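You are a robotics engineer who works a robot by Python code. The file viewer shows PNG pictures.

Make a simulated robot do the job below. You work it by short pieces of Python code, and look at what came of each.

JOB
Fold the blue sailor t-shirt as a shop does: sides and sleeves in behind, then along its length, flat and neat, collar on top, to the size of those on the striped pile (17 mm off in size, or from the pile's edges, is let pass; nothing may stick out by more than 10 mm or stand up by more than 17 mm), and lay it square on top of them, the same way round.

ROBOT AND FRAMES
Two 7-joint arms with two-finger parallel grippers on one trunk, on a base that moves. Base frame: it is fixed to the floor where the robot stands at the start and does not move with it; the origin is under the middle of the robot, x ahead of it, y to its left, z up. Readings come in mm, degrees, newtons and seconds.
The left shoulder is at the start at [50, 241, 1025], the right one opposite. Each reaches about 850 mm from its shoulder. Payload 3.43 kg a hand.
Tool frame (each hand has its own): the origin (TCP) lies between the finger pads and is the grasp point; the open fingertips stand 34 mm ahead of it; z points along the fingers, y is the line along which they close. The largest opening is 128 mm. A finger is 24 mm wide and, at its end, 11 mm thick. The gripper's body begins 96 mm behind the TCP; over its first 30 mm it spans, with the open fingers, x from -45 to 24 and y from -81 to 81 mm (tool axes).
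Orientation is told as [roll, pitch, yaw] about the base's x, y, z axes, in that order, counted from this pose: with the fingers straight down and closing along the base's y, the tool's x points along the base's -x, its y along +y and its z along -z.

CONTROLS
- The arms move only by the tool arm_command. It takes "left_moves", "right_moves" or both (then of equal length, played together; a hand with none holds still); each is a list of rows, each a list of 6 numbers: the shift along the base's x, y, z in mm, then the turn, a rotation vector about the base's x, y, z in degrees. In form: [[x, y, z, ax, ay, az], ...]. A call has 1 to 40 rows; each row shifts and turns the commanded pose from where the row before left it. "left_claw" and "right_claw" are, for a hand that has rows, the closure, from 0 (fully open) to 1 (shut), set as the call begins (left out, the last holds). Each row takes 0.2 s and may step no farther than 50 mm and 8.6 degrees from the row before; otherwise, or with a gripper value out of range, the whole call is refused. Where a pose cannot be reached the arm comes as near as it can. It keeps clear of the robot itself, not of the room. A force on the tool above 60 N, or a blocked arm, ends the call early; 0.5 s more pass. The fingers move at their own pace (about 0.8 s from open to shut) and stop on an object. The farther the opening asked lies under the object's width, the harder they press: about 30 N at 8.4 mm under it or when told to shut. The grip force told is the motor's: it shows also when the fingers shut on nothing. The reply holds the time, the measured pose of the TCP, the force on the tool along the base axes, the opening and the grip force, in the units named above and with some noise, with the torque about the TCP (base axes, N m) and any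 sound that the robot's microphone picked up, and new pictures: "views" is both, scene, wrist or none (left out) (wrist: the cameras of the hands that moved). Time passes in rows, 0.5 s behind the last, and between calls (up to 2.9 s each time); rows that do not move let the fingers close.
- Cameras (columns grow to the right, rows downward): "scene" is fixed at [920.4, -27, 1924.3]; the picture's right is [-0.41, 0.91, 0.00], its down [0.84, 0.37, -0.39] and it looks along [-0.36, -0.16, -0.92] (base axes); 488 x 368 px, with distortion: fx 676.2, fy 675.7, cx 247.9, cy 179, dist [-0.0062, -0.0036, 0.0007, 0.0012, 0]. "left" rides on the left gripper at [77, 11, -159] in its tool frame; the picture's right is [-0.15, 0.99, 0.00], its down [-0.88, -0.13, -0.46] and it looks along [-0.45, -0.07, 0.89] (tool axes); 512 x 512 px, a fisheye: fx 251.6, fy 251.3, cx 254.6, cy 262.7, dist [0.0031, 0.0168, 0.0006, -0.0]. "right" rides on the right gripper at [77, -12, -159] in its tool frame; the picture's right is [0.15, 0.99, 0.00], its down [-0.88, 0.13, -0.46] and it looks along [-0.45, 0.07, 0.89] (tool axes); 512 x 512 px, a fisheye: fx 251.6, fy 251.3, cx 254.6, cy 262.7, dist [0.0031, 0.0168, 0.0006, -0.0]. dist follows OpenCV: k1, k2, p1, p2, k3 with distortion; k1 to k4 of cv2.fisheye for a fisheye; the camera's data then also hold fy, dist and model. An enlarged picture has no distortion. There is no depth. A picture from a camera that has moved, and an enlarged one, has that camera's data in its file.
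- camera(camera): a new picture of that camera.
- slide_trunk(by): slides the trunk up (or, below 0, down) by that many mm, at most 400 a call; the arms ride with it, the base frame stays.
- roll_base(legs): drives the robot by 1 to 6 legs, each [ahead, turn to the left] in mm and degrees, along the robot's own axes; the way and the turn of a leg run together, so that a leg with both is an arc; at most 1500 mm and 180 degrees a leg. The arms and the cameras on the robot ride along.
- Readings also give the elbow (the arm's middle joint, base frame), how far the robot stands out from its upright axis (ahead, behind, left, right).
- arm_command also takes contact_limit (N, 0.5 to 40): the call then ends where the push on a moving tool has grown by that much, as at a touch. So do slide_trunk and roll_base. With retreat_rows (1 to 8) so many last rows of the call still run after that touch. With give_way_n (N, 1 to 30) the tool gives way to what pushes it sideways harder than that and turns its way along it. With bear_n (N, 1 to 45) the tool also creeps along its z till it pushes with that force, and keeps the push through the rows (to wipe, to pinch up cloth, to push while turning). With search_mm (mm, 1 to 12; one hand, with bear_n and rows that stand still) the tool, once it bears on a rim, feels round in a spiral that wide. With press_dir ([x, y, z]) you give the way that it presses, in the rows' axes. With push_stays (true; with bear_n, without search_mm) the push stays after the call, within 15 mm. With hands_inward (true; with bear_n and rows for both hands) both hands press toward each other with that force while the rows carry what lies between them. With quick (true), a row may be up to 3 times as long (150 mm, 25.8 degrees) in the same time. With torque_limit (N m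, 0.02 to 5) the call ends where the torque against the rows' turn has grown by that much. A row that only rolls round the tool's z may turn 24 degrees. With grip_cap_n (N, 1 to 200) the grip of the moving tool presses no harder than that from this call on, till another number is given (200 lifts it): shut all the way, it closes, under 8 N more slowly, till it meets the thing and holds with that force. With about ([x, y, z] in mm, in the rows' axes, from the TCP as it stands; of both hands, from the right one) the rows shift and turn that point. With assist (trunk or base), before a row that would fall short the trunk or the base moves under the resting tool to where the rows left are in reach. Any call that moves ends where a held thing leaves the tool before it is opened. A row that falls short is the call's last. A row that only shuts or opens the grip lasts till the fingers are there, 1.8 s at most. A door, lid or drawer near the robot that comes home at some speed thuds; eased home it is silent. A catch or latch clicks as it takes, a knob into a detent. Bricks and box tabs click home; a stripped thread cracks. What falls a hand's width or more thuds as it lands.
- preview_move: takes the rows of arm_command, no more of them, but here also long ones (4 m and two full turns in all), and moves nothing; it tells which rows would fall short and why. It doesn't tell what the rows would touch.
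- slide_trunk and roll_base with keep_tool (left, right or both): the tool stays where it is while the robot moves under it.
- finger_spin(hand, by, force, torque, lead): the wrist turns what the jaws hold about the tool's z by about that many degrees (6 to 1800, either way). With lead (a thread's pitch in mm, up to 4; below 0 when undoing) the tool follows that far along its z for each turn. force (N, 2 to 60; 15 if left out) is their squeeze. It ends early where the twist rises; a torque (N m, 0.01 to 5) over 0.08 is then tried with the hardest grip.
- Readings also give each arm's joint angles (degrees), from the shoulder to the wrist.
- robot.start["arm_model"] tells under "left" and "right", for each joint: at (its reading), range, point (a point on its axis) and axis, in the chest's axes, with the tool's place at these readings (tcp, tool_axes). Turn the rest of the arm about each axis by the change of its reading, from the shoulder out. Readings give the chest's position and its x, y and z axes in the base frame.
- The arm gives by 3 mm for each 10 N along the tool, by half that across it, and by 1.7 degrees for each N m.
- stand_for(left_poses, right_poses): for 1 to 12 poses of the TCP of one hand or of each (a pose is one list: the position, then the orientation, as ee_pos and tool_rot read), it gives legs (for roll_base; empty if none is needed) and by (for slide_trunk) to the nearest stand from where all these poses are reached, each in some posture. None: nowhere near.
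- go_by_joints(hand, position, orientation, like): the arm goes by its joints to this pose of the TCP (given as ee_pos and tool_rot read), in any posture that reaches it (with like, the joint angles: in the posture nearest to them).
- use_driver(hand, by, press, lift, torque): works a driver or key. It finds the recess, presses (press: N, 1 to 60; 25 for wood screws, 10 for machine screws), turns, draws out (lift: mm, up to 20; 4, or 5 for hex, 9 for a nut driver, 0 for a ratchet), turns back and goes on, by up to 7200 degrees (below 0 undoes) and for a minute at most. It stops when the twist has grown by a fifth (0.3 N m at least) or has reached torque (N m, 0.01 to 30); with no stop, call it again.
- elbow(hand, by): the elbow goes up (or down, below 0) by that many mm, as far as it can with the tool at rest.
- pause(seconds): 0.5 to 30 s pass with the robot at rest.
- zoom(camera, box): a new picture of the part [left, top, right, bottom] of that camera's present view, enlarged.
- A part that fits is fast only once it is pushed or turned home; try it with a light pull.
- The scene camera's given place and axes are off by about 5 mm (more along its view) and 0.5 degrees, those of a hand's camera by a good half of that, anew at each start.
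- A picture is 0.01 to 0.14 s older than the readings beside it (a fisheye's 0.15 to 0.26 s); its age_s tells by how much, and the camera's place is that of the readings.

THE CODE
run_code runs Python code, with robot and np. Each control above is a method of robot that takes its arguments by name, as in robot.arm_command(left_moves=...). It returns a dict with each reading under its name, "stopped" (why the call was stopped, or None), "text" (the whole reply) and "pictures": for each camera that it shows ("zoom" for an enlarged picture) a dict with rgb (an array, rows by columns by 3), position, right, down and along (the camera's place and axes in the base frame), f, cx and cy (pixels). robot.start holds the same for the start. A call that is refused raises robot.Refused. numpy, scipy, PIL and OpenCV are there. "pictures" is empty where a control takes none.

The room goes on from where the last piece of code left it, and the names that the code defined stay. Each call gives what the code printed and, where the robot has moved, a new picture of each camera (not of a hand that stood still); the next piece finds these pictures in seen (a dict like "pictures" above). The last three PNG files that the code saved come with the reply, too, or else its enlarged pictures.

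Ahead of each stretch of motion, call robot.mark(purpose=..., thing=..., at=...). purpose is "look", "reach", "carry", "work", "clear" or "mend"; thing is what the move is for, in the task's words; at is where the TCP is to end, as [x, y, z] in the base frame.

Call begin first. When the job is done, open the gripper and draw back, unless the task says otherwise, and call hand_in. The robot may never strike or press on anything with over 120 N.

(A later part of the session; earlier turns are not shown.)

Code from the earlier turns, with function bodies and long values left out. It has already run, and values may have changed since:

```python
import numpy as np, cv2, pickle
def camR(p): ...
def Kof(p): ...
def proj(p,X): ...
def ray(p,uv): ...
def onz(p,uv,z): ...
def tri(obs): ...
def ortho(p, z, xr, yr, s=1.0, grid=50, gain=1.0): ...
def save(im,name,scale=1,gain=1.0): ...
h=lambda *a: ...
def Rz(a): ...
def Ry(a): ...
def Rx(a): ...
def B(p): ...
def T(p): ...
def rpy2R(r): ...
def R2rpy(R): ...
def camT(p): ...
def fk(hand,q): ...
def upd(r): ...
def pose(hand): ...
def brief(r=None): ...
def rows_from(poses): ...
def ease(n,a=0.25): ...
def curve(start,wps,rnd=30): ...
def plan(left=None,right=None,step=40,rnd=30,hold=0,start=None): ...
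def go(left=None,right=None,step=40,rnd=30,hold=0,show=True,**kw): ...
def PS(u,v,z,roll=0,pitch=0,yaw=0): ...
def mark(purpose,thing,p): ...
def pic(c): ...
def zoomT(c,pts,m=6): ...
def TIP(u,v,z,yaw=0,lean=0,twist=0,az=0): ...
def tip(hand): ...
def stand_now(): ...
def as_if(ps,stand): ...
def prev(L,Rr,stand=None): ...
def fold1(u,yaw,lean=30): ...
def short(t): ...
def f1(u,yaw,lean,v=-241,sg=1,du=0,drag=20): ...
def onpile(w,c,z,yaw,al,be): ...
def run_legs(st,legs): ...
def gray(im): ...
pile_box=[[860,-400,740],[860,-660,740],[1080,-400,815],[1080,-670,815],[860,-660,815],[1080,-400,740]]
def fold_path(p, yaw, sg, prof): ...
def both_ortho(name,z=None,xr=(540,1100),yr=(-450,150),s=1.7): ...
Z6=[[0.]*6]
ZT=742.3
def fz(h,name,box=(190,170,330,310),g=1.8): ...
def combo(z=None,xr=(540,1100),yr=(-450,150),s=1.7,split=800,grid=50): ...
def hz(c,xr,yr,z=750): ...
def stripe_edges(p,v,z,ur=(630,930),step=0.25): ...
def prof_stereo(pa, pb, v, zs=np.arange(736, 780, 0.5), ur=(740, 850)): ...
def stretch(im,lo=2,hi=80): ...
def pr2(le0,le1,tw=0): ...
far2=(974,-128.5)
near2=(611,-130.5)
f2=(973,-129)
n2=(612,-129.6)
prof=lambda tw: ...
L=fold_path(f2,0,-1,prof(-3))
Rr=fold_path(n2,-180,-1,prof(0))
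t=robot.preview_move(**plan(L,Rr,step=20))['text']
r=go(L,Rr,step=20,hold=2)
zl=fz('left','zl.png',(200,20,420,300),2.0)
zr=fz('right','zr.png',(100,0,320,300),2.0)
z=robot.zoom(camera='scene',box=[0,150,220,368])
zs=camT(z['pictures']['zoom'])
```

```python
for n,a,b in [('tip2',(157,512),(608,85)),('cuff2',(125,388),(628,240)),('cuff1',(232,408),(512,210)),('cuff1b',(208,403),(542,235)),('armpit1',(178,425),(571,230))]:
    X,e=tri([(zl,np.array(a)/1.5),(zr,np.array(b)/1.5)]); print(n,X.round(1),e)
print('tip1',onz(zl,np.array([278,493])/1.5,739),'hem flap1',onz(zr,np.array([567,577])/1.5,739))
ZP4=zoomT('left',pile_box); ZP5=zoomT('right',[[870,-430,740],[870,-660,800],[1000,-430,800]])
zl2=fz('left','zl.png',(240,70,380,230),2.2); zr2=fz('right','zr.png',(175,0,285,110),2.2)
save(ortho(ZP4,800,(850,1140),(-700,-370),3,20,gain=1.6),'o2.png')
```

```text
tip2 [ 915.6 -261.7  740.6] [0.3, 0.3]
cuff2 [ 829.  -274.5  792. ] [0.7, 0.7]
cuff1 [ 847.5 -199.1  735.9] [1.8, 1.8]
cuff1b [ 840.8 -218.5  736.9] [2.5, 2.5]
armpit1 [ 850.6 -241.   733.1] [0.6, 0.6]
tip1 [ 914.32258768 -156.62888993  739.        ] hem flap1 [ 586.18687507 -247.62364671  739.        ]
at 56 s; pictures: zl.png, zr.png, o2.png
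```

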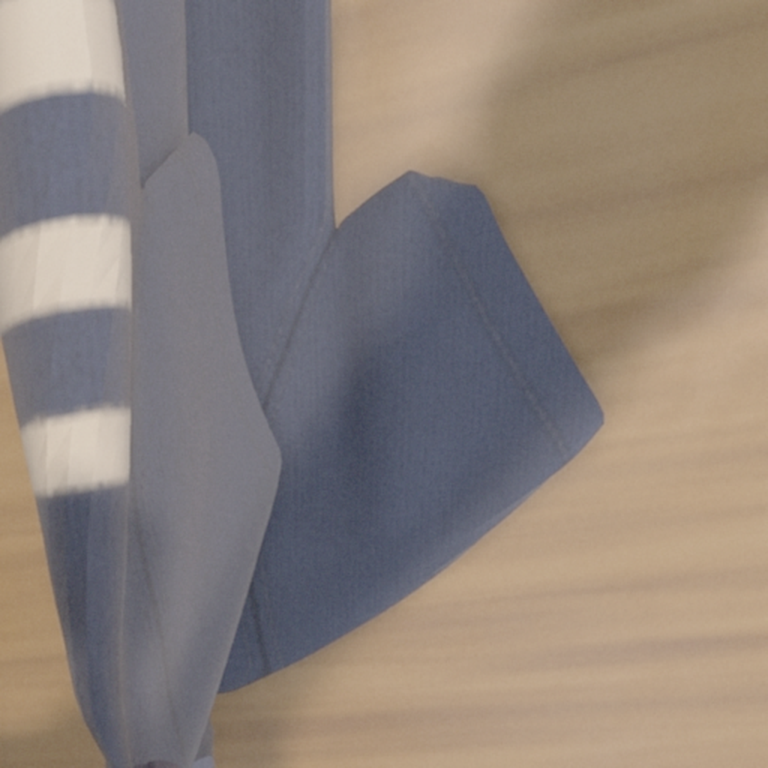

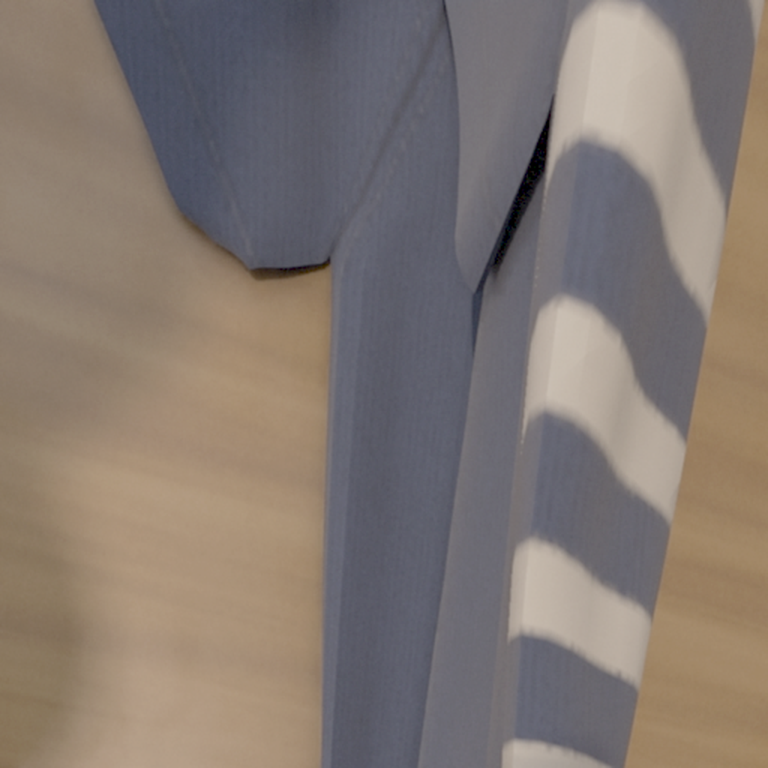

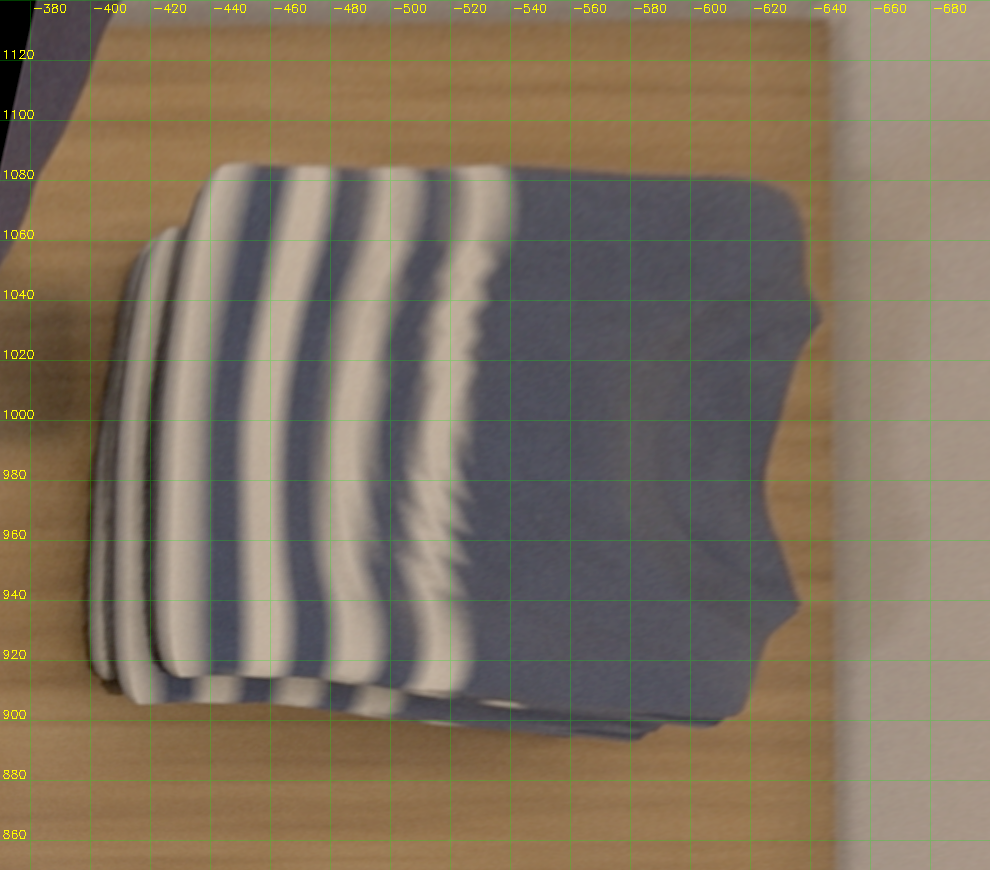

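```python
prof=lambda tw:[(-186,170,15,tw,0),(-140,164,10,tw,0),(-108,135,6,tw*.7,0)]
L1=fold_path(f2,0,-1,prof(-5)[:1]); R1=fold_path(n2,-180,-1,prof(0)[:1])
t=prev(fold_path(f2,0,-1,prof(-5)),fold_path(n2,-180,-1,prof(0))); print(t); assert 'every' in t
mark('work','blue sailor t-shirt, fold the left side in behind',L1[-1][0])
r=go(L1,R1,step=12)
print(tip('left'),tip('right'))
zl=fz('left','zl.png',(240,70,380,230),2.2); zr=fz('right','zr.png',(175,0,285,110),2.2)
z=robot.zoom(camera='scene',box=[0,150,220,368]); zs=camT(z['pictures']['zoom']); save(zs['rgb'],'z3.png',2,gain=1.6)
```

```text
every row is in reach
l uvz [ 968.3 -304.6  944.2] rpy [-14.8  -4.8   1.3] F [-0.2  1.4  0.5] w 3.8 gf 30.4 elb [ 697.  -81. 1134.] q [  93.  -18.  -25.    8. -144.   88. -144.]
r uvz [ 611.8 -306.9  945.3] rpy [ 15.3   0.  179.7] F [ 3.8 -1.5 -1. ] w 3.2 gf 29.5 elb [ 561. -531. 1249.] q [ 121.   21. -103.  124.  -67.   89.   84.]
base [ 336.4 -138.4] -13.1 chest z 1099.6 out [690.0, 280.0, 300.0, 390.0] t 58.7
[ 971.22797551 -313.17993195  911.4432915 ] [ 611.72575141 -315.85979888  912.50504777]
at 59 s; pictures: scene, right, left, zl.png, zr.png, z3.png
```

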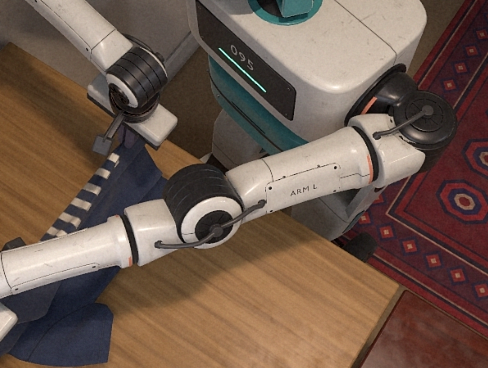

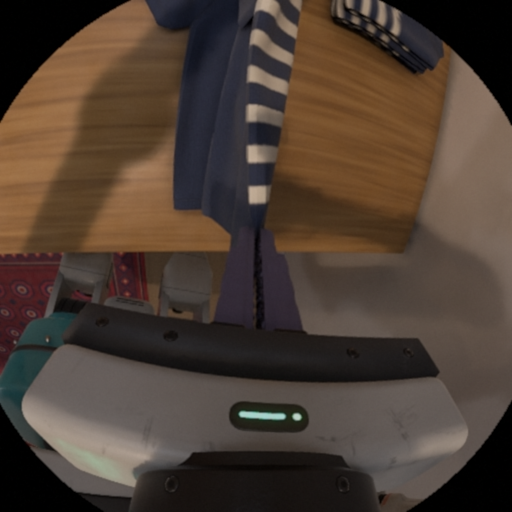

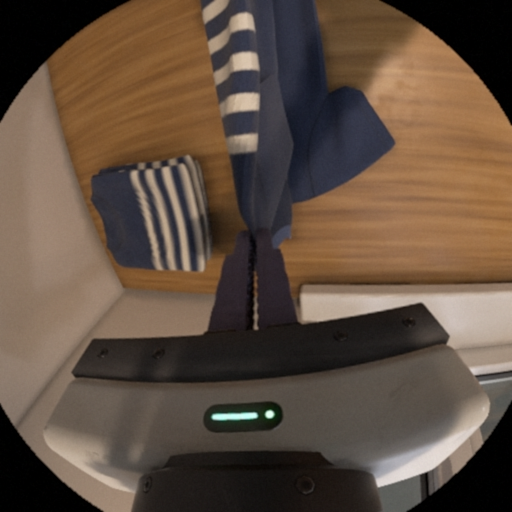

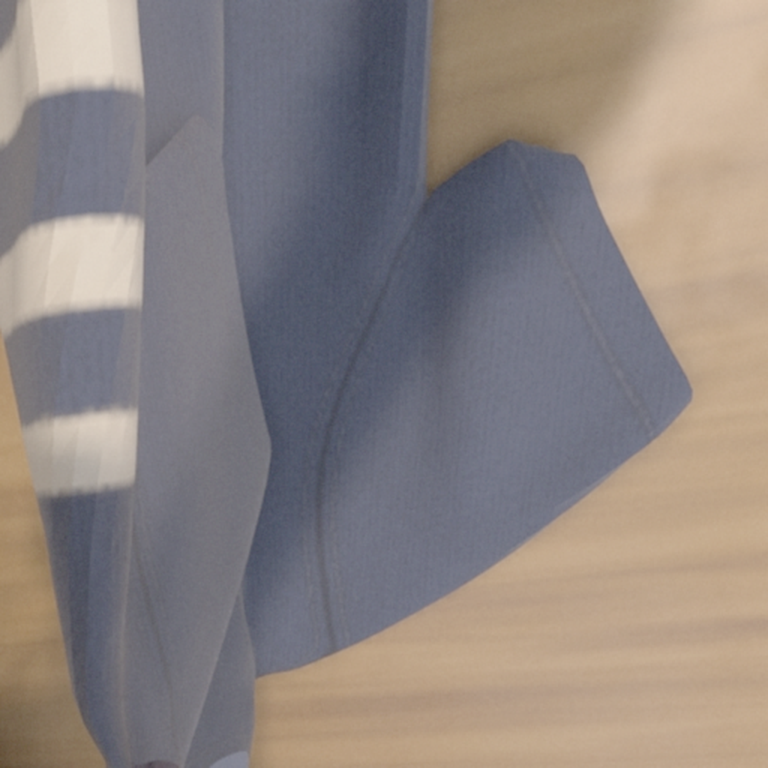

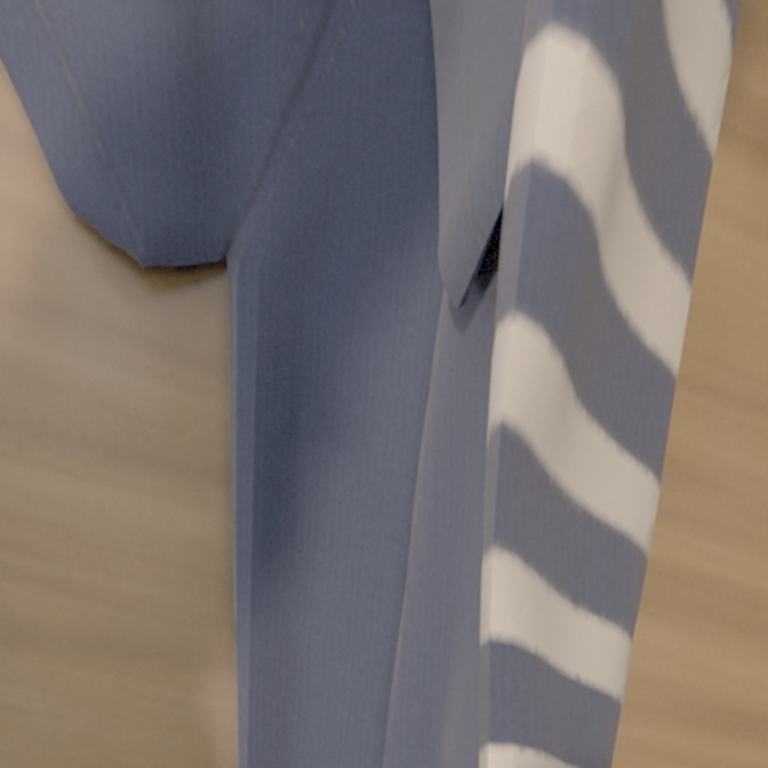

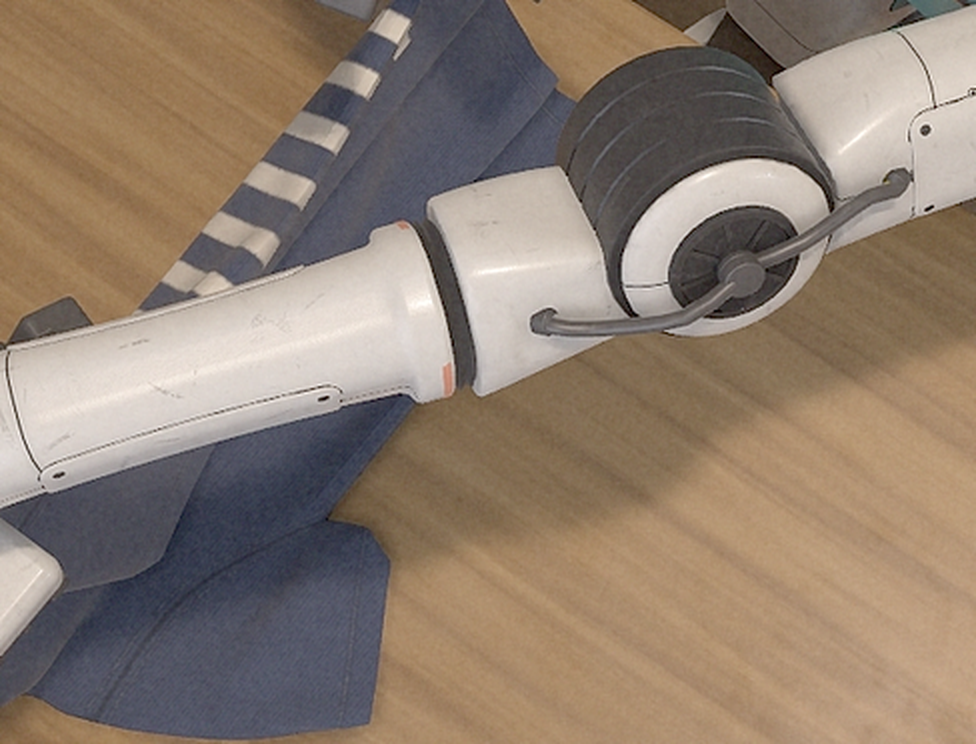

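```python
zr3=fz('right','zr.png',(190,0,290,60),2.2)
print('tip2',tri([(zl,np.array([271,447])/1.5),(zs,np.array([135,575])/2)]), onz(zl,np.array([271,447])/1.5,750))
print('tip1',tri([(zl,np.array([692,398])/1.5),(zs,np.array([370,722])/2)]), onz(zl,np.array([692,398])/1.5,739))
print('cuff2',tri([(zl,np.array([197,115])/1.5),(zr,np.array([460,307])/1.5)]))
print('armpit1',tri([(zl,np.array([428,197])/1.5),(zr,np.array([228,260])/1.5)]))
print('armpit2',tri([(zl,np.array([147,165])/1.5),(zr,np.array([500,210])/1.5)]))
pr_=pic('right'); print('hem flap1',onz(pr_,[174,208],740),'hem bottom of panel',onz(pr_,[201,209],742))
```

```text
tip2 (array([ 915.9725282 , -291.28923022,  768.40848632]), [4.7, 4.7]) [ 913.43952699 -291.58337327  750.        ]
tip1 (array([ 913.65738716, -156.71998798,  745.9007988 ]), [2.6, 2.6]) [ 916.99611529 -155.24828745  739.        ]
cuff2 (array([ 827.81188397, -301.47755158,  800.52919135]), [0.5, 0.5])
armpit1 (array([ 849.65779586, -240.49159403,  734.59420578]), [0.7, 0.7])
armpit2 (array([ 837.98653067, -309.48672071,  818.18257788]), [2.4, 2.4])
hem flap1 [ 587.40066672 -246.38153246  740.        ] hem bottom of panel [ 587.54398927 -285.62119538  742.        ]
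at 59 s; pictures: zr.png
```

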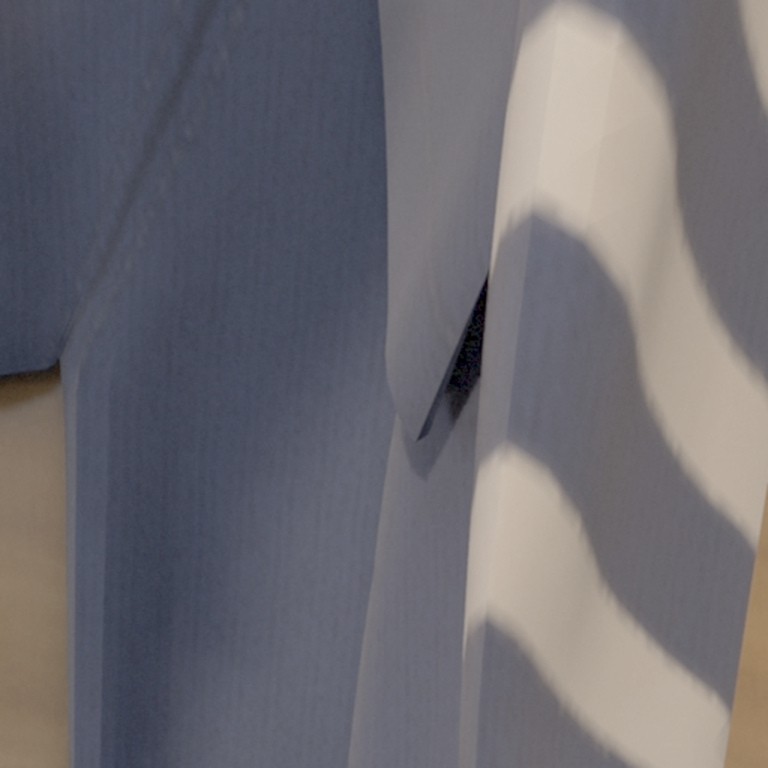

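```python
for ln in (22,18,15):
    pL=[(-158,163,18,-3,0),(-122,138,20,0,0),(-72,80,22,0,0)]; pR=[(-158,163,15,0,0),(-122,138,(15+ln)/2,0,0),(-72,80,ln,0,0)]
    L=fold_path(f2,0,-1,pL); Rr=fold_path(n2,-180,-1,pR)
    t=robot.preview_move(**plan(L,Rr,step=16))['text']; print(ln,short(t))
    if 'every' in t: break
assert 'every' in t
mark('work','blue sailor t-shirt, fold the left side in behind',L[-1][0])
r=go(L,Rr,step=16)
print(tip('left'),tip('right'))
zl=fz('left','zl.png',(180,20,380,260),2.2); zr=fz('right','zr.png',(140,20,340,260),2.2)
z=robot.zoom(camera='scene',box=[0,150,220,368]); zs=camT(z['pictures']['zoom']); save(zs['rgb'],'z3.png',2,gain=1.6)
```

```text
22 every row is in reach
l uvz [ 974.6 -190.2  854.5] rpy [-22.3   0.2  -0.1] F [1.5 3.2 2.2] w 3.8 gf 29.8 elb [725.  44. 989.] q [  66.    6.  -30.   50. -129.   97. -144.]
r uvz [ 612.  -188.6  853.1] rpy [ 2.160e+01  1.000e-01 -1.799e+02] F [ 2.7 -0.7 -0.2] w 3.2 gf 29.8 elb [ 622. -371. 1206.] q [ 112.  -11. -109.  106.  -71.   84.   96.]
base [ 336.4 -138.4] -13.1 chest z 1099.6 out [670.0, 280.0, 330.0, 300.0] t 62.2
[ 974.47570369 -203.06955038  823.04306122] [ 612.11325763 -201.09738163  821.48764763]
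at 63 s; pictures: scene, right, left, zl.png, zr.png, z3.png
```

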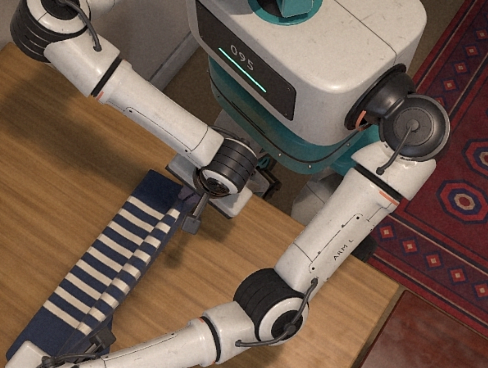

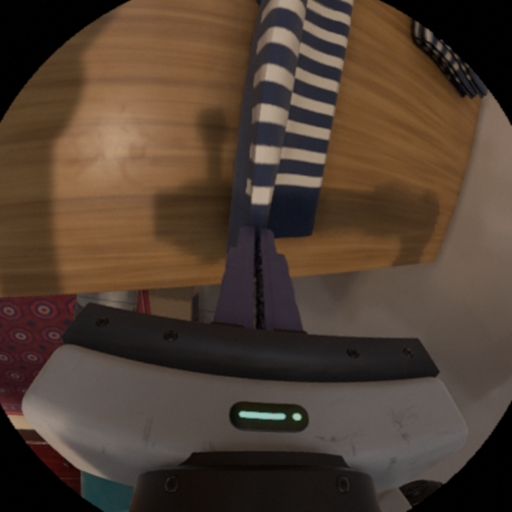

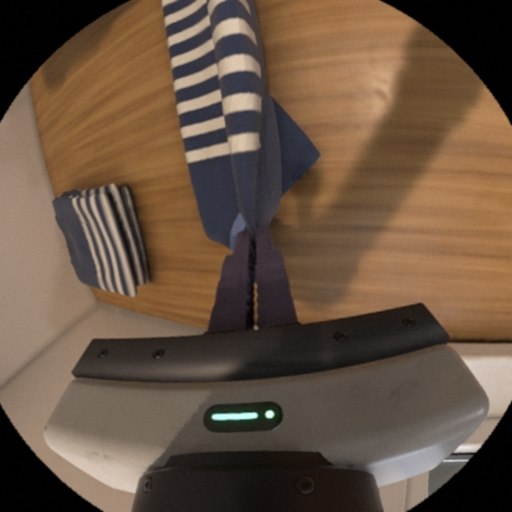

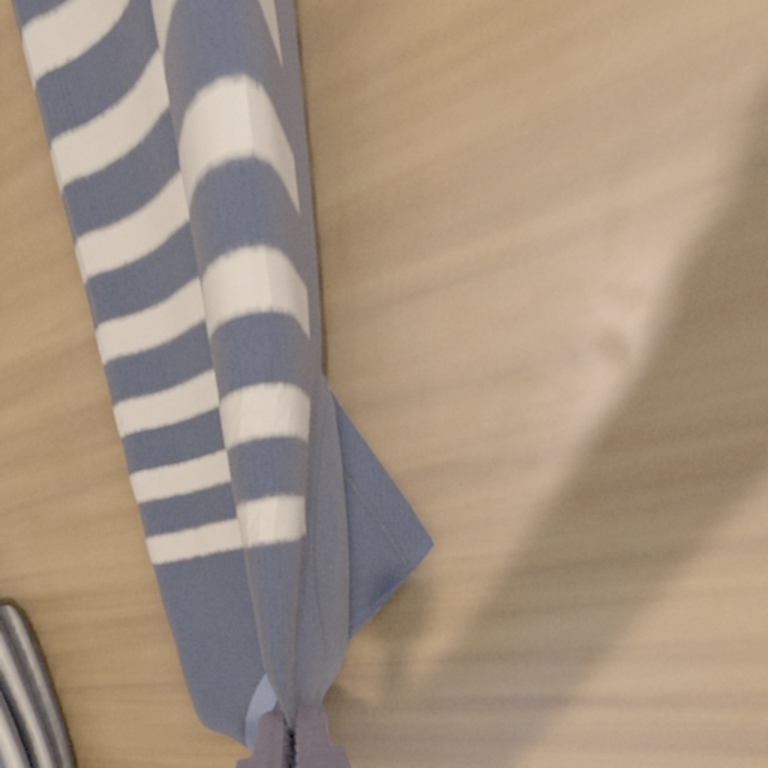

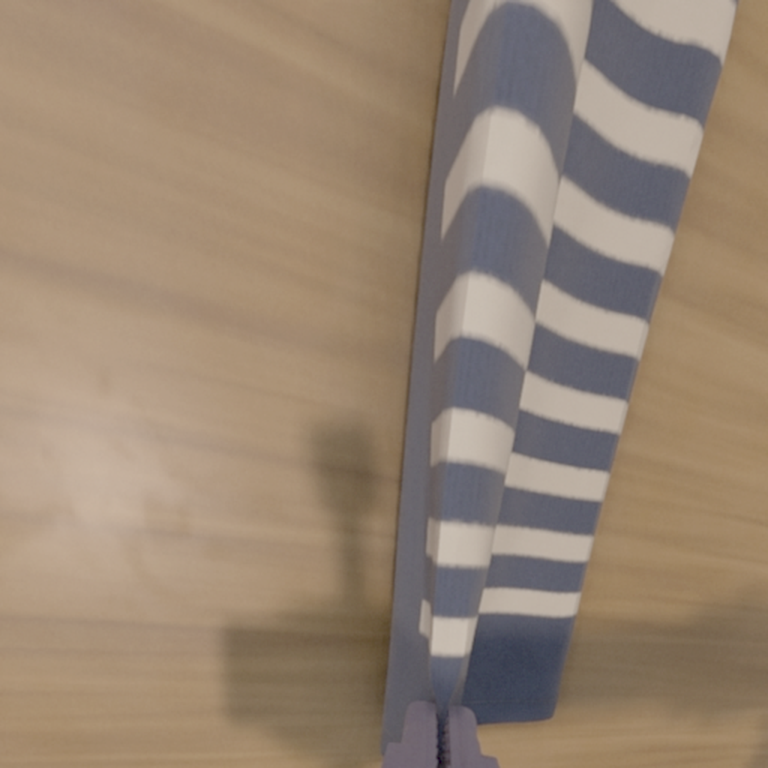

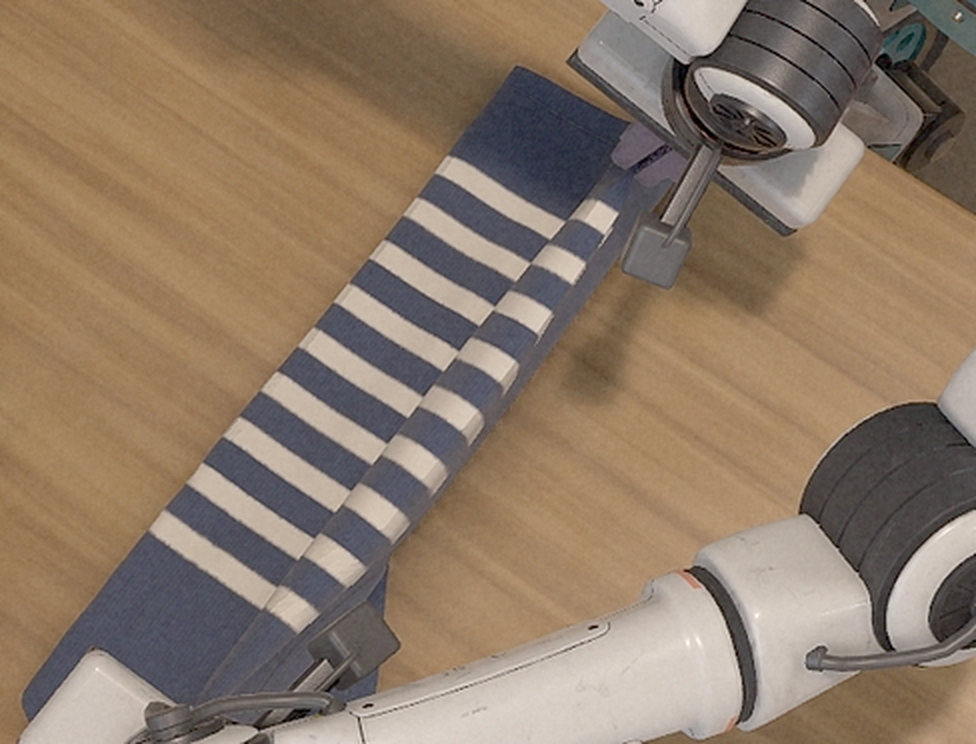

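```python
for z_ in (745,755,765,775):
    print(z_,'R',onz(zr,np.array([[385,750],[400,490],[430,200],[452,0]])/1.5,z_)[:,:2].round().tolist())
    print(z_,'L',onz(zl,np.array([[322,370],[312,200],[293,0],[348,560]])/1.5,z_)[:,:2].round().tolist())
    print(z_,'S',onz(zs,np.array([[612,268],[520,385],[440,490],[395,545]])/2,z_)[:,:2].round().tolist())
print('sleeve1 tip by scene/left',onz(zs,np.array([375,694])/2,742),onz(zl,np.array([433,545])/1.5,739))
print('fold1 edge',onz(zr,np.array([[555,715],[605,490],[668,260]])/1.5,748).round(),onz(zl,np.array([[150,550],[78,260],[203,725]])/1.5,748).round(),onz(zs,np.array([[518,66],[305,338],[152,525]])/2,750).round())
```

```text
745 R [[566.0, -207.0], [698.0, -200.0], [794.0, -201.0], [842.0, -201.0]]
745 L [[842.0, -201.0], [791.0, -198.0], [743.0, -199.0], [918.0, -197.0]]
745 S [[651.0, -197.0], [731.0, -199.0], [799.0, -199.0], [834.0, -201.0]]
755 R [[570.0, -204.0], [698.0, -197.0], [790.0, -198.0], [836.0, -198.0]]
755 L [[844.0, -198.0], [795.0, -195.0], [749.0, -196.0], [917.0, -194.0]]
755 S [[654.0, -194.0], [732.0, -196.0], [800.0, -197.0], [835.0, -198.0]]
765 R [[575.0, -200.0], [698.0, -194.0], [786.0, -194.0], [830.0, -195.0]]
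765 L [[846.0, -195.0], [799.0, -192.0], [755.0, -192.0], [917.0, -191.0]]
765 S [[656.0, -191.0], [734.0, -193.0], [801.0, -194.0], [836.0, -195.0]]
775 R [[580.0, -197.0], [697.0, -191.0], [782.0, -191.0], [824.0, -192.0]]
775 L [[849.0, -191.0], [804.0, -189.0], [762.0, -189.0], [916.0, -188.0]]
775 S [[658.0, -189.0], [735.0, -190.0], [802.0, -191.0], [836.0, -193.0]]
sleeve1 tip by scene/left [ 898.9431059  -163.57222861  742.        ] [ 916.75841982 -156.96579404  739.        ]
fold1 edge [[ 589. -318.  748.]
 [ 716. -311.  748.]
 [ 806. -313.  748.]] [[ 899. -311.  748.]
 [ 778. -310.  748.]
 [1007. -305.  748.]] [[ 586. -309.  750.]
 [ 775. -308.  750.]
 [ 896. -310.  750.]]
at 63 s; pictures: none, as the robot has not moved
```

```python
for ln in (15,12,10,8):
    xs=[(-64,67),(-39,59),(-15,41),(-3,11)]
    pL=[(x,h,22,0,0) for x,h in xs]; pR=[(x,h,l,0,0) for (x,h),l in zip(xs,(20,(20+ln)/2-1,ln,ln))]
    L=fold_path(f2,0,-1,pL); Rr=fold_path(n2,-180,-1,pR)
    t=prev(L+fold_path(f2,0,-1,[(20,24,22,0,0),(20,70,10,0,0)]),Rr+fold_path(n2,-180,-1,[(20,24,ln-3,0,0),(15,70,0,0,0)])); print(ln,short(t))
    if 'every' in t: break
assert 'every' in t
mark('work','blue sailor t-shirt, fold the left side in behind',L[-1][0])
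r=go(L,Rr,step=11,rnd=12)
print(tip('left'),tip('right'))
save(combo(z=748),'o1.png')
a=hz('left',(780,920),(-320,-120)); b=hz('right',(660,830),(-320,-120))
for v in range(-130,-315,-10): print(v,[(u,float(z)) for u,z in prof_stereo(a,b,v,np.arange(736,768,.5),(770,850))])
```

```text
15 every row is in reach
l uvz [ 973.2 -119.5  785.2] rpy [-21.9  -0.3  -0.1] F [0.5 2.7 2.3] w 3.8 gf 30.0 elb [706.  95. 944.] q [  56.   15.  -28.   57. -128.   94. -149.]
r uvz [ 612.  -124.2  786.4] rpy [ 15.   0. 180.] F [ 1.1 -1.1 -0.4] w 3.2 gf 29.9 elb [ 639. -353. 1087.] q [  88.  -15. -104.   96.  -91.   91.   99.]
base [ 336.4 -138.4] -13.1 chest z 1100.0 out [660.0, 280.0, 380.0, 300.0] t 66.0
[ 973.37240558 -132.13412965  753.6539998 ] [ 611.97213638 -133.03395835  753.55852191]
-130 [(781, 759.2), (798, 760.0), (811, 760.5), (829, 761.2)]
-140 [(781, 755.8), (799, 757.0), (812, 757.8), (829, 759.0)]
-150 [(782, 749.2), (799, 750.2), (812, 750.8), (829, 751.2), (842, 752.0)]
-160 [(782, 747.8), (799, 748.2), (812, 748.8), (829, 749.2), (842, 749.8)]
-170 [(782, 749.5), (799, 749.2), (812, 749.5), (829, 749.8), (842, 750.0)]
-180 [(782, 749.8), (799, 749.8), (812, 749.8), (829, 748.8), (843, 748.2)]
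-190 [(770, 767.5), (782, 747.2), (786, 767.5), (799, 747.2), (813, 747.2), (830, 746.5), (843, 746.8)]
-200 [(782, 744.2), (799, 744.8), (812, 744.8), (830, 746.5), (843, 749.0)]
-210 [(782, 743.8), (800, 744.0), (812, 745.0), (829, 748.5), (842, 752.0)]
-220 [(782, 744.0), (799, 744.5), (813, 746.0), (829, 749.8), (842, 753.2)]
-230 [(782, 746.5), (800, 746.5), (813, 746.8), (813, 747.5), (830, 750.5), (843, 753.2)]
-240 [(782, 750.0), (800, 749.8), (813, 749.5), (813, 750.0), (830, 751.8), (843, 752.5), (843, 753.0)]
-250 [(782, 751.0), (800, 751.0), (813, 750.5), (813, 751.2), (830, 751.2), (843, 751.0)]
-260 [(782, 750.2), (800, 750.2), (813, 750.0), (830, 749.8), (844, 749.8)]
-270 [(783, 751.5), (800, 751.2), (813, 751.0), (831, 750.8), (844, 750.8)]
-280 [(783, 754.8), (783, 755.5), (800, 755.2), (814, 755.0), (831, 755.0), (844, 754.5)]
-290 [(770, 757.0), (783, 757.0), (784, 764.0), (790, 766.0), (801, 757.2), (814, 757.2), (824, 765.5), (831, 757.0), (831, 757.5), (844, 757.0)]
-300 [(770, 755.0), (783, 766.5), (784, 764.5), (810, 757.0), (823, 766.2), (832, 755.0), (832, 761.2)]
-310 [(771, 749.5), (782, 767.2), (784, 764.8), (794, 763.7), (810, 758.0), (824, 765.2), (831, 760.0), (832, 760.0)]
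at 66 s; pictures: scene, right, left, o1.png
```

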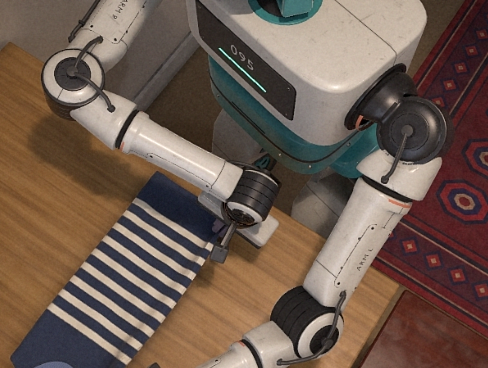

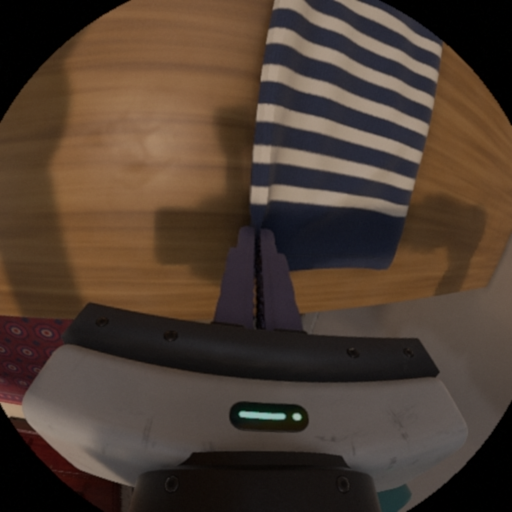

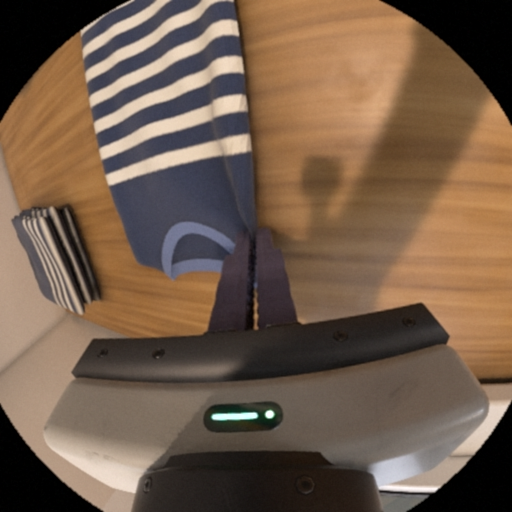

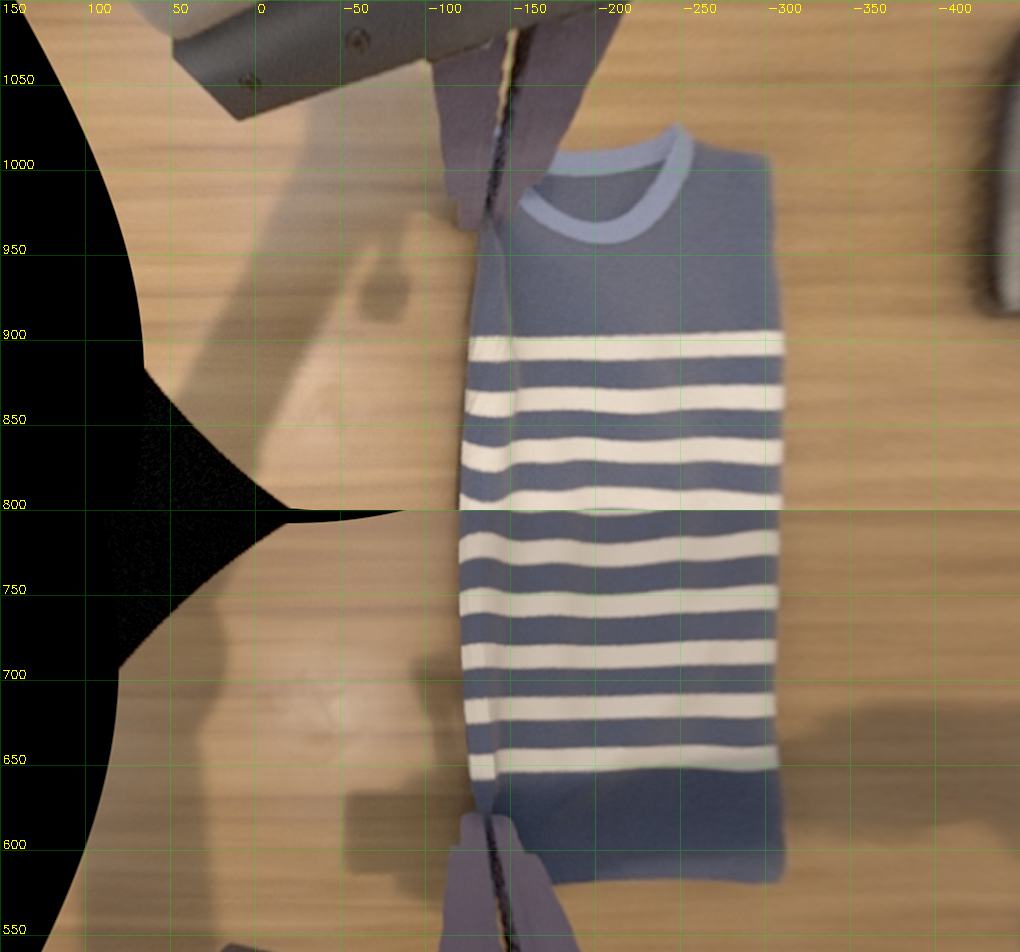

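```python
L=fold_path(f2,0,-1,[(20,25,22,0,0),(18,65,12,0,0),(-20,120,0,-8,-15)]); Rr=fold_path(n2,-180,-1,[(20,25,12,0,0),(14,65,0,0,0),(-40,120,0,0,15)])
pl=plan(L,Rr,step=25,rnd=12); t=robot.preview_move(**pl)['text']; print(t); assert 'every' in t
mark('clear','blue sailor t-shirt',L[-1][0])
pl={k:Z6*3+v for k,v in pl.items()}
r=upd(robot.arm_command(**pl,left_claw=1-24/128,right_claw=1-24/128)); brief(r)
save(combo(z=748,xr=(550,1060),yr=(-380,-40),s=2,grid=20),'o1.png')
a=hz('left',(740,920),(-320,-100)); b=hz('right',(660,905),(-320,-100))
def table(a,b,vs,ur,zr=(736,768)):
    for v in vs:
        d=prof_stereo(a,b,v,np.arange(zr[0],zr[1],.5),ur); print(v,' '.join(f'{u}:{z-738.5:.0f}' for u,z in d))
table(a,b,range(-120,-305,-10),(730,912))
```

```text
every row is in reach
l uvz [ 953.4 -149.6  895.6] rpy [ 0.3 -8.   0.2] F [-0.6  1.   0. ] w 23.8 gf 0.1 elb [ 741.   70. 1032.] q [  75.   13.  -55.   64. -126.  106. -128.]
r uvz [ 627.2 -169.2  896.6] rpy [   0.3    0.  -179.9] F [ 0.8 -0.8 -1.8] w 24.2 gf 0.1 elb [ 628. -468. 1131.] q [ 96.   6. -88. 113. -84.  90.  94.]
base [ 336.4 -138.4] -13.1 chest z 1099.4 out [640.0, 280.0, 370.0, 310.0] t 69.5
-120 738:8 751:8 768:8 781:9 798:9 812:9 829:9 842:9 859:10 872:10 890:15 901:12
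-130 738:10 751:11 768:11 781:12 798:12 812:13 829:14 842:15 859:16 873:16 891:17 901:16
-140 738:8 751:9 768:10 782:10 799:11 812:12 829:13 842:14 859:15 873:14 873:15 891:14 901:12
-150 738:6 751:7 768:8 782:9 799:9 812:10 829:10 842:10 859:11 873:12 890:10 902:9
-160 738:6 752:7 769:8 782:8 799:8 812:9 830:10 843:10 860:9 873:8 889:8 902:7
-170 739:7 752:8 769:8 782:8 799:8 812:8 830:9 843:8 860:8 873:7 873:8 890:8 903:9
-180 739:6 752:7 769:7 782:8 800:8 813:8 830:7 843:7 860:7 873:7 890:9 903:9 903:11
-190 739:4 752:4 769:4 782:6 800:5 813:5 813:6 830:5 843:6 860:7 873:8 890:10 903:10 903:12
-200 739:1 752:2 769:2 783:3 800:3 813:2 813:4 830:5 843:8 860:10 873:11 873:12 890:13 902:15
-210 739:1 752:2 770:2 783:2 800:2 813:3 830:7 843:10 859:14 873:14 891:15 901:18
-220 739:2 753:2 770:2 783:2 800:3 813:4 830:8 843:12 860:15 873:15 873:16 891:16 891:17 902:16
-230 739:4 752:5 770:4 783:4 783:5 800:5 813:5 830:9 843:12 860:14 873:14 890:14 903:13
-240 740:8 753:8 753:10 770:8 783:8 783:9 800:8 814:8 830:10 844:10 860:12 874:12 890:12 904:10
-250 740:10 753:10 753:11 770:10 783:8 783:10 800:9 814:9 830:10 844:9 860:10 874:10 890:11 904:10
-260 740:10 753:9 753:10 770:9 783:8 783:9 800:8 814:8 831:8 844:9 861:9 874:10 891:10 905:10
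-270 739:11 752:10 753:12 770:10 783:10 800:10 814:10 831:10 844:10 861:10 874:10 891:10 891:11 905:10
-280 739:12 753:12 753:14 770:13 784:13 801:13 814:13 831:12 831:13 844:13 862:12 875:12 892:12 905:11
-290 740:13 753:14 753:14 770:14 784:15 801:15 801:16 814:15 831:15 845:15 862:15 875:15 892:15 906:14
-300 733:27 739:25 740:12 751:18 751:25 753:11 768:21 770:28 771:27 782:17 784:12 801:12 814:12 832:12 842:16 845:13 847:26 851:26 852:28 864:16 875:14 882:20 892:14 905:14 911:21
at 70 s; pictures: scene, right, left, o1.png
```

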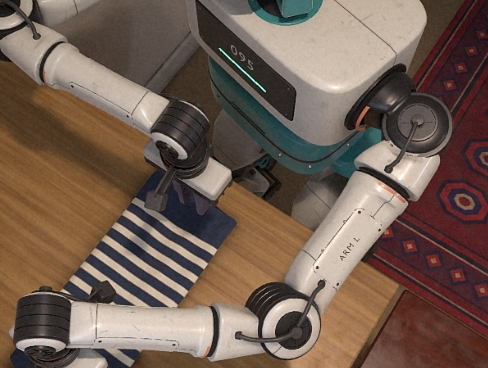

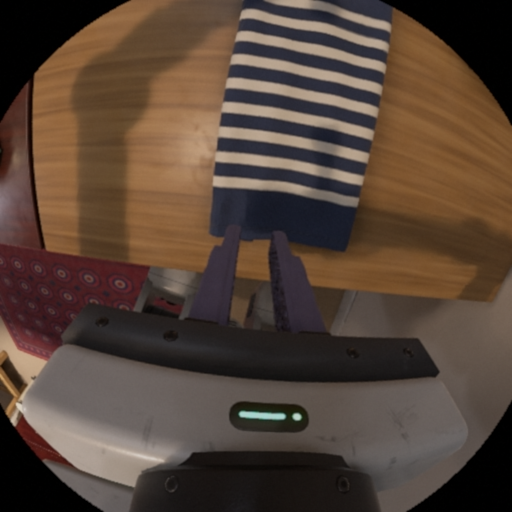

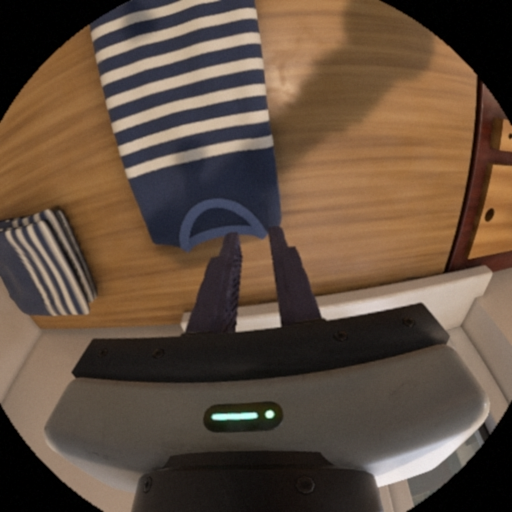

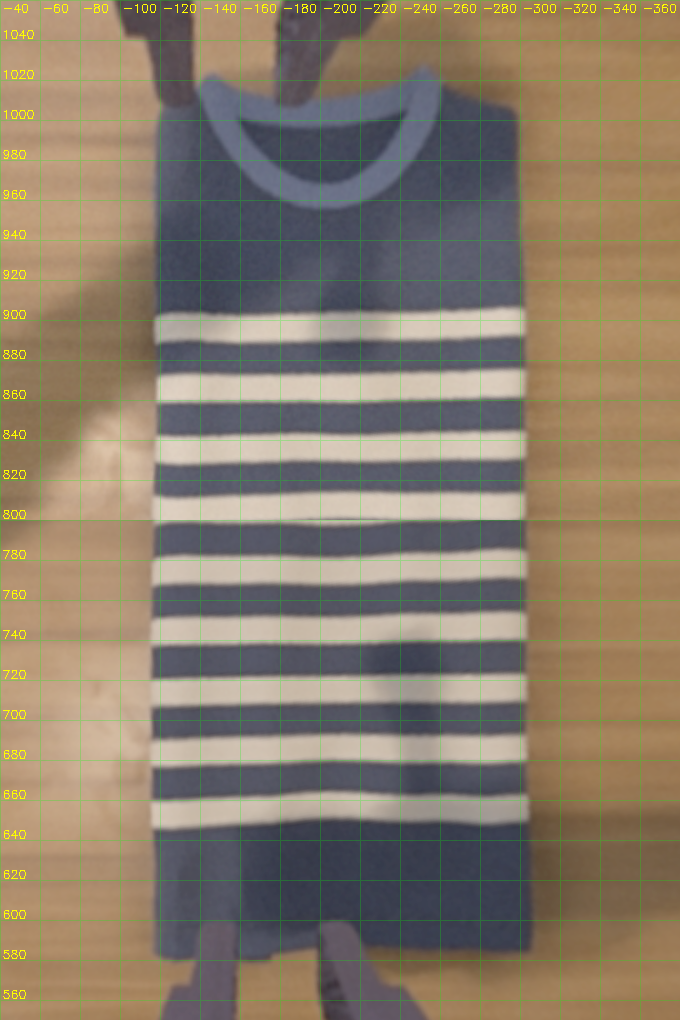

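```python
PC=np.array([998,-431.]); paz=-4
HW=74
def seq(aL0,bL0,aL1,bL1,aR0,bR0,aR1,bR1,c0=208,pin=((793,-136),(793,-283))):
    (ul,vl),(ur,vr)=pin; mid=np.array([(ul+ur)/2,(vl+vr)/2])
    L=[TIP(ul,vl,800,270),TIP(ul,vl,744,270),TIP(ul,vl,1000,270)]; Rr=[TIP(ur,vr,800,-90),TIP(ur,vr,744,-90),TIP(ur,vr,1000,-90)]
    for k,(cu,cv,az) in enumerate([(850,-290,-30),(920,-400,-62)]):
        f=(k+1)/3.5; d=(Rz(az)@np.array([0,HW,0]))[:2]
        L.append(TIP(cu+d[0],cv+d[1],1030,180,-aL0*f,-bL0*f,az+90)); Rr.append(TIP(cu-d[0],cv-d[1],1030,-180,-aR0*f,-bR0*f,az+90))
    for c,z,f in ((c0,1015,0),(160,975,.2),(90,905,.55),(18,828,1),(-15,850,1)):
        L.append(onpile(HW,c,z,180,aL0+(aL1-aL0)*f,bL0+(bL1-bL0)*f)); Rr.append(onpile(-HW,c,z,-180,aR0+(aR1-aR0)*f,bR0+(bR1-bR0)*f))
    return L,Rr
def wr(ps): return ps[0]-236*ps[1][:,2]
def sh(st,sg): return np.array([st[0],st[1],st[3]])+Rz(st[2])@np.array([50,sg*241.2,0])
def dists(st,L,Rr): return [int(np.linalg.norm(wr(p)-sh(st,1))) for p in L],[int(np.linalg.norm(wr(p)-sh(st,-1))) for p in Rr]
for st in [(342,-300,-20,1130),(342,-335,-20,1130),(345,-365,-15,1130),(338,-335,-26,1130),(338,-365,-22,1130)]:
    L,Rr=seq(55,22,35,12,35,20,25,15)
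    print(st,dists(st,L,Rr))
    print('   ',short(prev([TIP(850,-100,900,90),TIP(800,-100,900,180)]+L,[TIP(700,-300,900,-150),TIP(760,-330,880,-110)]+Rr,st)))
```

```text
(342, -300, -20, 1130) ([330, 344, 353, 393, 454, 605, 593, 587, 597, 586], [555, 564, 569, 517, 509, 533, 541, 563, 598, 610])
    r[3, 4, 5, 11, 12] the arm would meet the robot's b 15.0mm 3.0d
(342, -335, -20, 1130) ([327, 341, 350, 383, 441, 586, 576, 573, 586, 577], [572, 581, 586, 531, 521, 538, 549, 574, 611, 625])
    r[3, 4, 5, 6, 11, 12] the arm would meet the robot's b 62.0mm 13.0d
(345, -365, -15, 1130) ([342, 356, 365, 393, 449, 590, 581, 581, 596, 587], [569, 578, 583, 525, 513, 521, 535, 563, 603, 620])
    r[3, 4, 5, 6, 11, 12] the arm would meet the robot's b 51.0mm 10.0d
(338, -335, -26, 1130) ([310, 325, 335, 365, 421, 564, 554, 552, 566, 556], [595, 603, 608, 554, 545, 565, 576, 600, 636, 649])
    r[1, 2, 3, 4, 5, 6, 7, 10, 11, 12] the arm would meet the robot's b 19.0mm 6.0d
(338, -365, -22, 1130) ([324, 339, 348, 374, 428, 566, 558, 558, 574, 566], [598, 606, 611, 554, 543, 556, 569, 596, 634, 650])
    r[1, 2, 3, 4, 5, 6, 7, 10, 11, 12] the arm would meet the robot's b 24.0mm 6.0d
at 70 s; pictures: scene
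```

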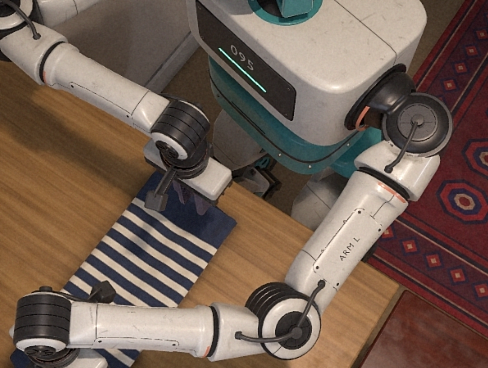

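```python
def pile_seq(aL0,bL0,aL1,bL1,aR0,bR0,aR1,bR1,c0=208):
    L=[];Rr=[]
    for c,z,f in ((c0,1015,0),(160,975,.2),(90,905,.55),(18,828,1),(-5,845,1)):
        L.append(onpile(HW,c,z,180,aL0+(aL1-aL0)*f,bL0+(bL1-bL0)*f)); Rr.append(onpile(-HW,c,z,-180,aR0+(aR1-aR0)*f,bR0+(bR1-bR0)*f))
    return L,Rr
def try_pile(st,*a,**k):
    L,Rr=pile_seq(*a,**k)
    L0=[TIP(850,-200,1000,90),onpile(HW,0,1040,180,10,10)]; R0_=[TIP(700,-420,1000,-180),onpile(-HW,60,1040,-180,10,10)]
    return short(prev(L0+L,R0_+Rr,st)),dists(st,L,Rr)
for st in [(345,-300,-15,1130),(345,-335,-15,1130),(350,-335,-10,1130),(350,-375,-8,1130),(345,-365,-15,1130)]:
    for a in [(55,25,30,15,25,22,10,15),(55,28,35,18,30,25,20,20)]:
        print(st,a,*try_pile(st,*a))
```

```text
(345, -300, -15, 1130) (55, 25, 30, 15, 25, 22, 10, 15) l[2, 3] the arm is stretched 83.0mm 23.0d ([615, 603, 598, 608, 599], [498, 504, 520, 548, 556])
(345, -300, -15, 1130) (55, 28, 35, 18, 30, 25, 20, 20) l[2, 3] the arm is stretched 83.0mm 23.0d ([607, 593, 584, 592, 583], [485, 491, 512, 546, 554])
(345, -335, -15, 1130) (55, 25, 30, 15, 25, 22, 10, 15) l[2, 3] the arm is stretched 64.0mm 18.0d ([596, 586, 583, 595, 587], [501, 509, 528, 559, 568])
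(345, -335, -15, 1130) (55, 28, 35, 18, 30, 25, 20, 20) l[2, 3] the arm is stretched 64.0mm 18.0d ([587, 575, 569, 580, 572], [489, 499, 522, 559, 569])
(350, -335, -10, 1130) (55, 25, 30, 15, 25, 22, 10, 15) l[2, 3] the arm is stretched 87.0mm 24.0d ([613, 603, 600, 612, 604], [476, 483, 503, 534, 543])
(350, -335, -10, 1130) (55, 28, 35, 18, 30, 25, 20, 20) l[2, 3] the arm is stretched 87.0mm 24.0d ([604, 592, 586, 596, 588], [463, 473, 497, 535, 545])
(350, -375, -8, 1130) (55, 25, 30, 15, 25, 22, 10, 15) l[2, 3] joint 4 at its end (1 is at the  79.0mm 21.0d ([601, 593, 593, 607, 601], [474, 485, 508, 542, 552])
(350, -375, -8, 1130) (55, 28, 35, 18, 30, 25, 20, 20) l[2, 3] joint 4 at its end (1 is at the  79.0mm 21.0d ([591, 582, 579, 593, 586], [464, 477, 505, 546, 557])
(345, -365, -15, 1130) (55, 25, 30, 15, 25, 22, 10, 15) l[2, 3] the arm is stretched 49.0mm 13.0d ([580, 572, 571, 585, 579], [506, 516, 537, 570, 579])
(345, -365, -15, 1130) (55, 28, 35, 18, 30, 25, 20, 20) l[2, 3] the arm is stretched 49.0mm 13.0d | r[6, 7] the arm would meet the robot's b 7.0mm 0.0d ([571, 561, 558, 571, 564], [495, 507, 533, 572, 583])
at 70 s; pictures: scene
```

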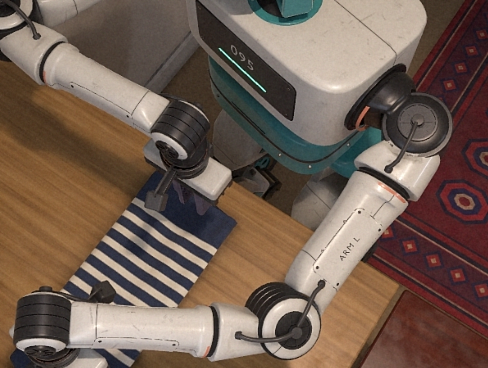

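```python
pl3=(792,-136); pr3=(794.5,-282)
L=[TIP(900,-90,870,90),TIP(830,-90,850,180),TIP(792,-130,800,268),TIP(*pl3,ZT+24,270)]
Rr=[TIP(660,-260,860,-160),TIP(720,-320,850,-125),TIP(794,-290,800,-92),TIP(*pr3,ZT+24,-90)]
pl=plan(L,Rr,step=46); print(len(pl['left_moves']),np.abs(np.array(pl['left_moves'])).max(0)); t=robot.preview_move(**pl)['text']; print(t); assert 'every' in t
print(short(prev(L+[TIP(*pl3,ZT,270),TIP(*pl3,1030,270)],Rr+[TIP(*pr3,ZT,-90),TIP(*pr3,1030,-90)])))
mark('reach','blue sailor t-shirt, middle fold line',TIP(*pl3,ZT,270)[0])
r=go(L,Rr,step=46,left_claw=1-50/128,right_claw=1-50/128)
print(tip('left'),tip('right'))
save(ortho(pic('left'),750,(560,1060),(-380,-40),2,20,gain=1.6),'oL.png'); save(ortho(pic('right'),750,(560,1060),(-380,-40),2,20,gain=1.6),'oR.png')
```

```text
43 [ 5.9577157   5.86281885 11.5514708   0.46539339  0.6099416   7.77570568]
Traceback (most recent call last):
  File "code49", line 4, in <module>
    pl=plan(L,Rr,step=46); print(len(pl['left_moves']),np.abs(np.array(pl['left_moves'])).max(0)); t=robot.preview_move(**pl)['text']; print(t); assert 'every' in t
                                                                                                     ~~~~~~~~~~~~~~~~~~^^^^^^
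Refused: the rows must be a list of 1 to 40 entries
at 70 s; pictures: none, as the robot has not moved
```

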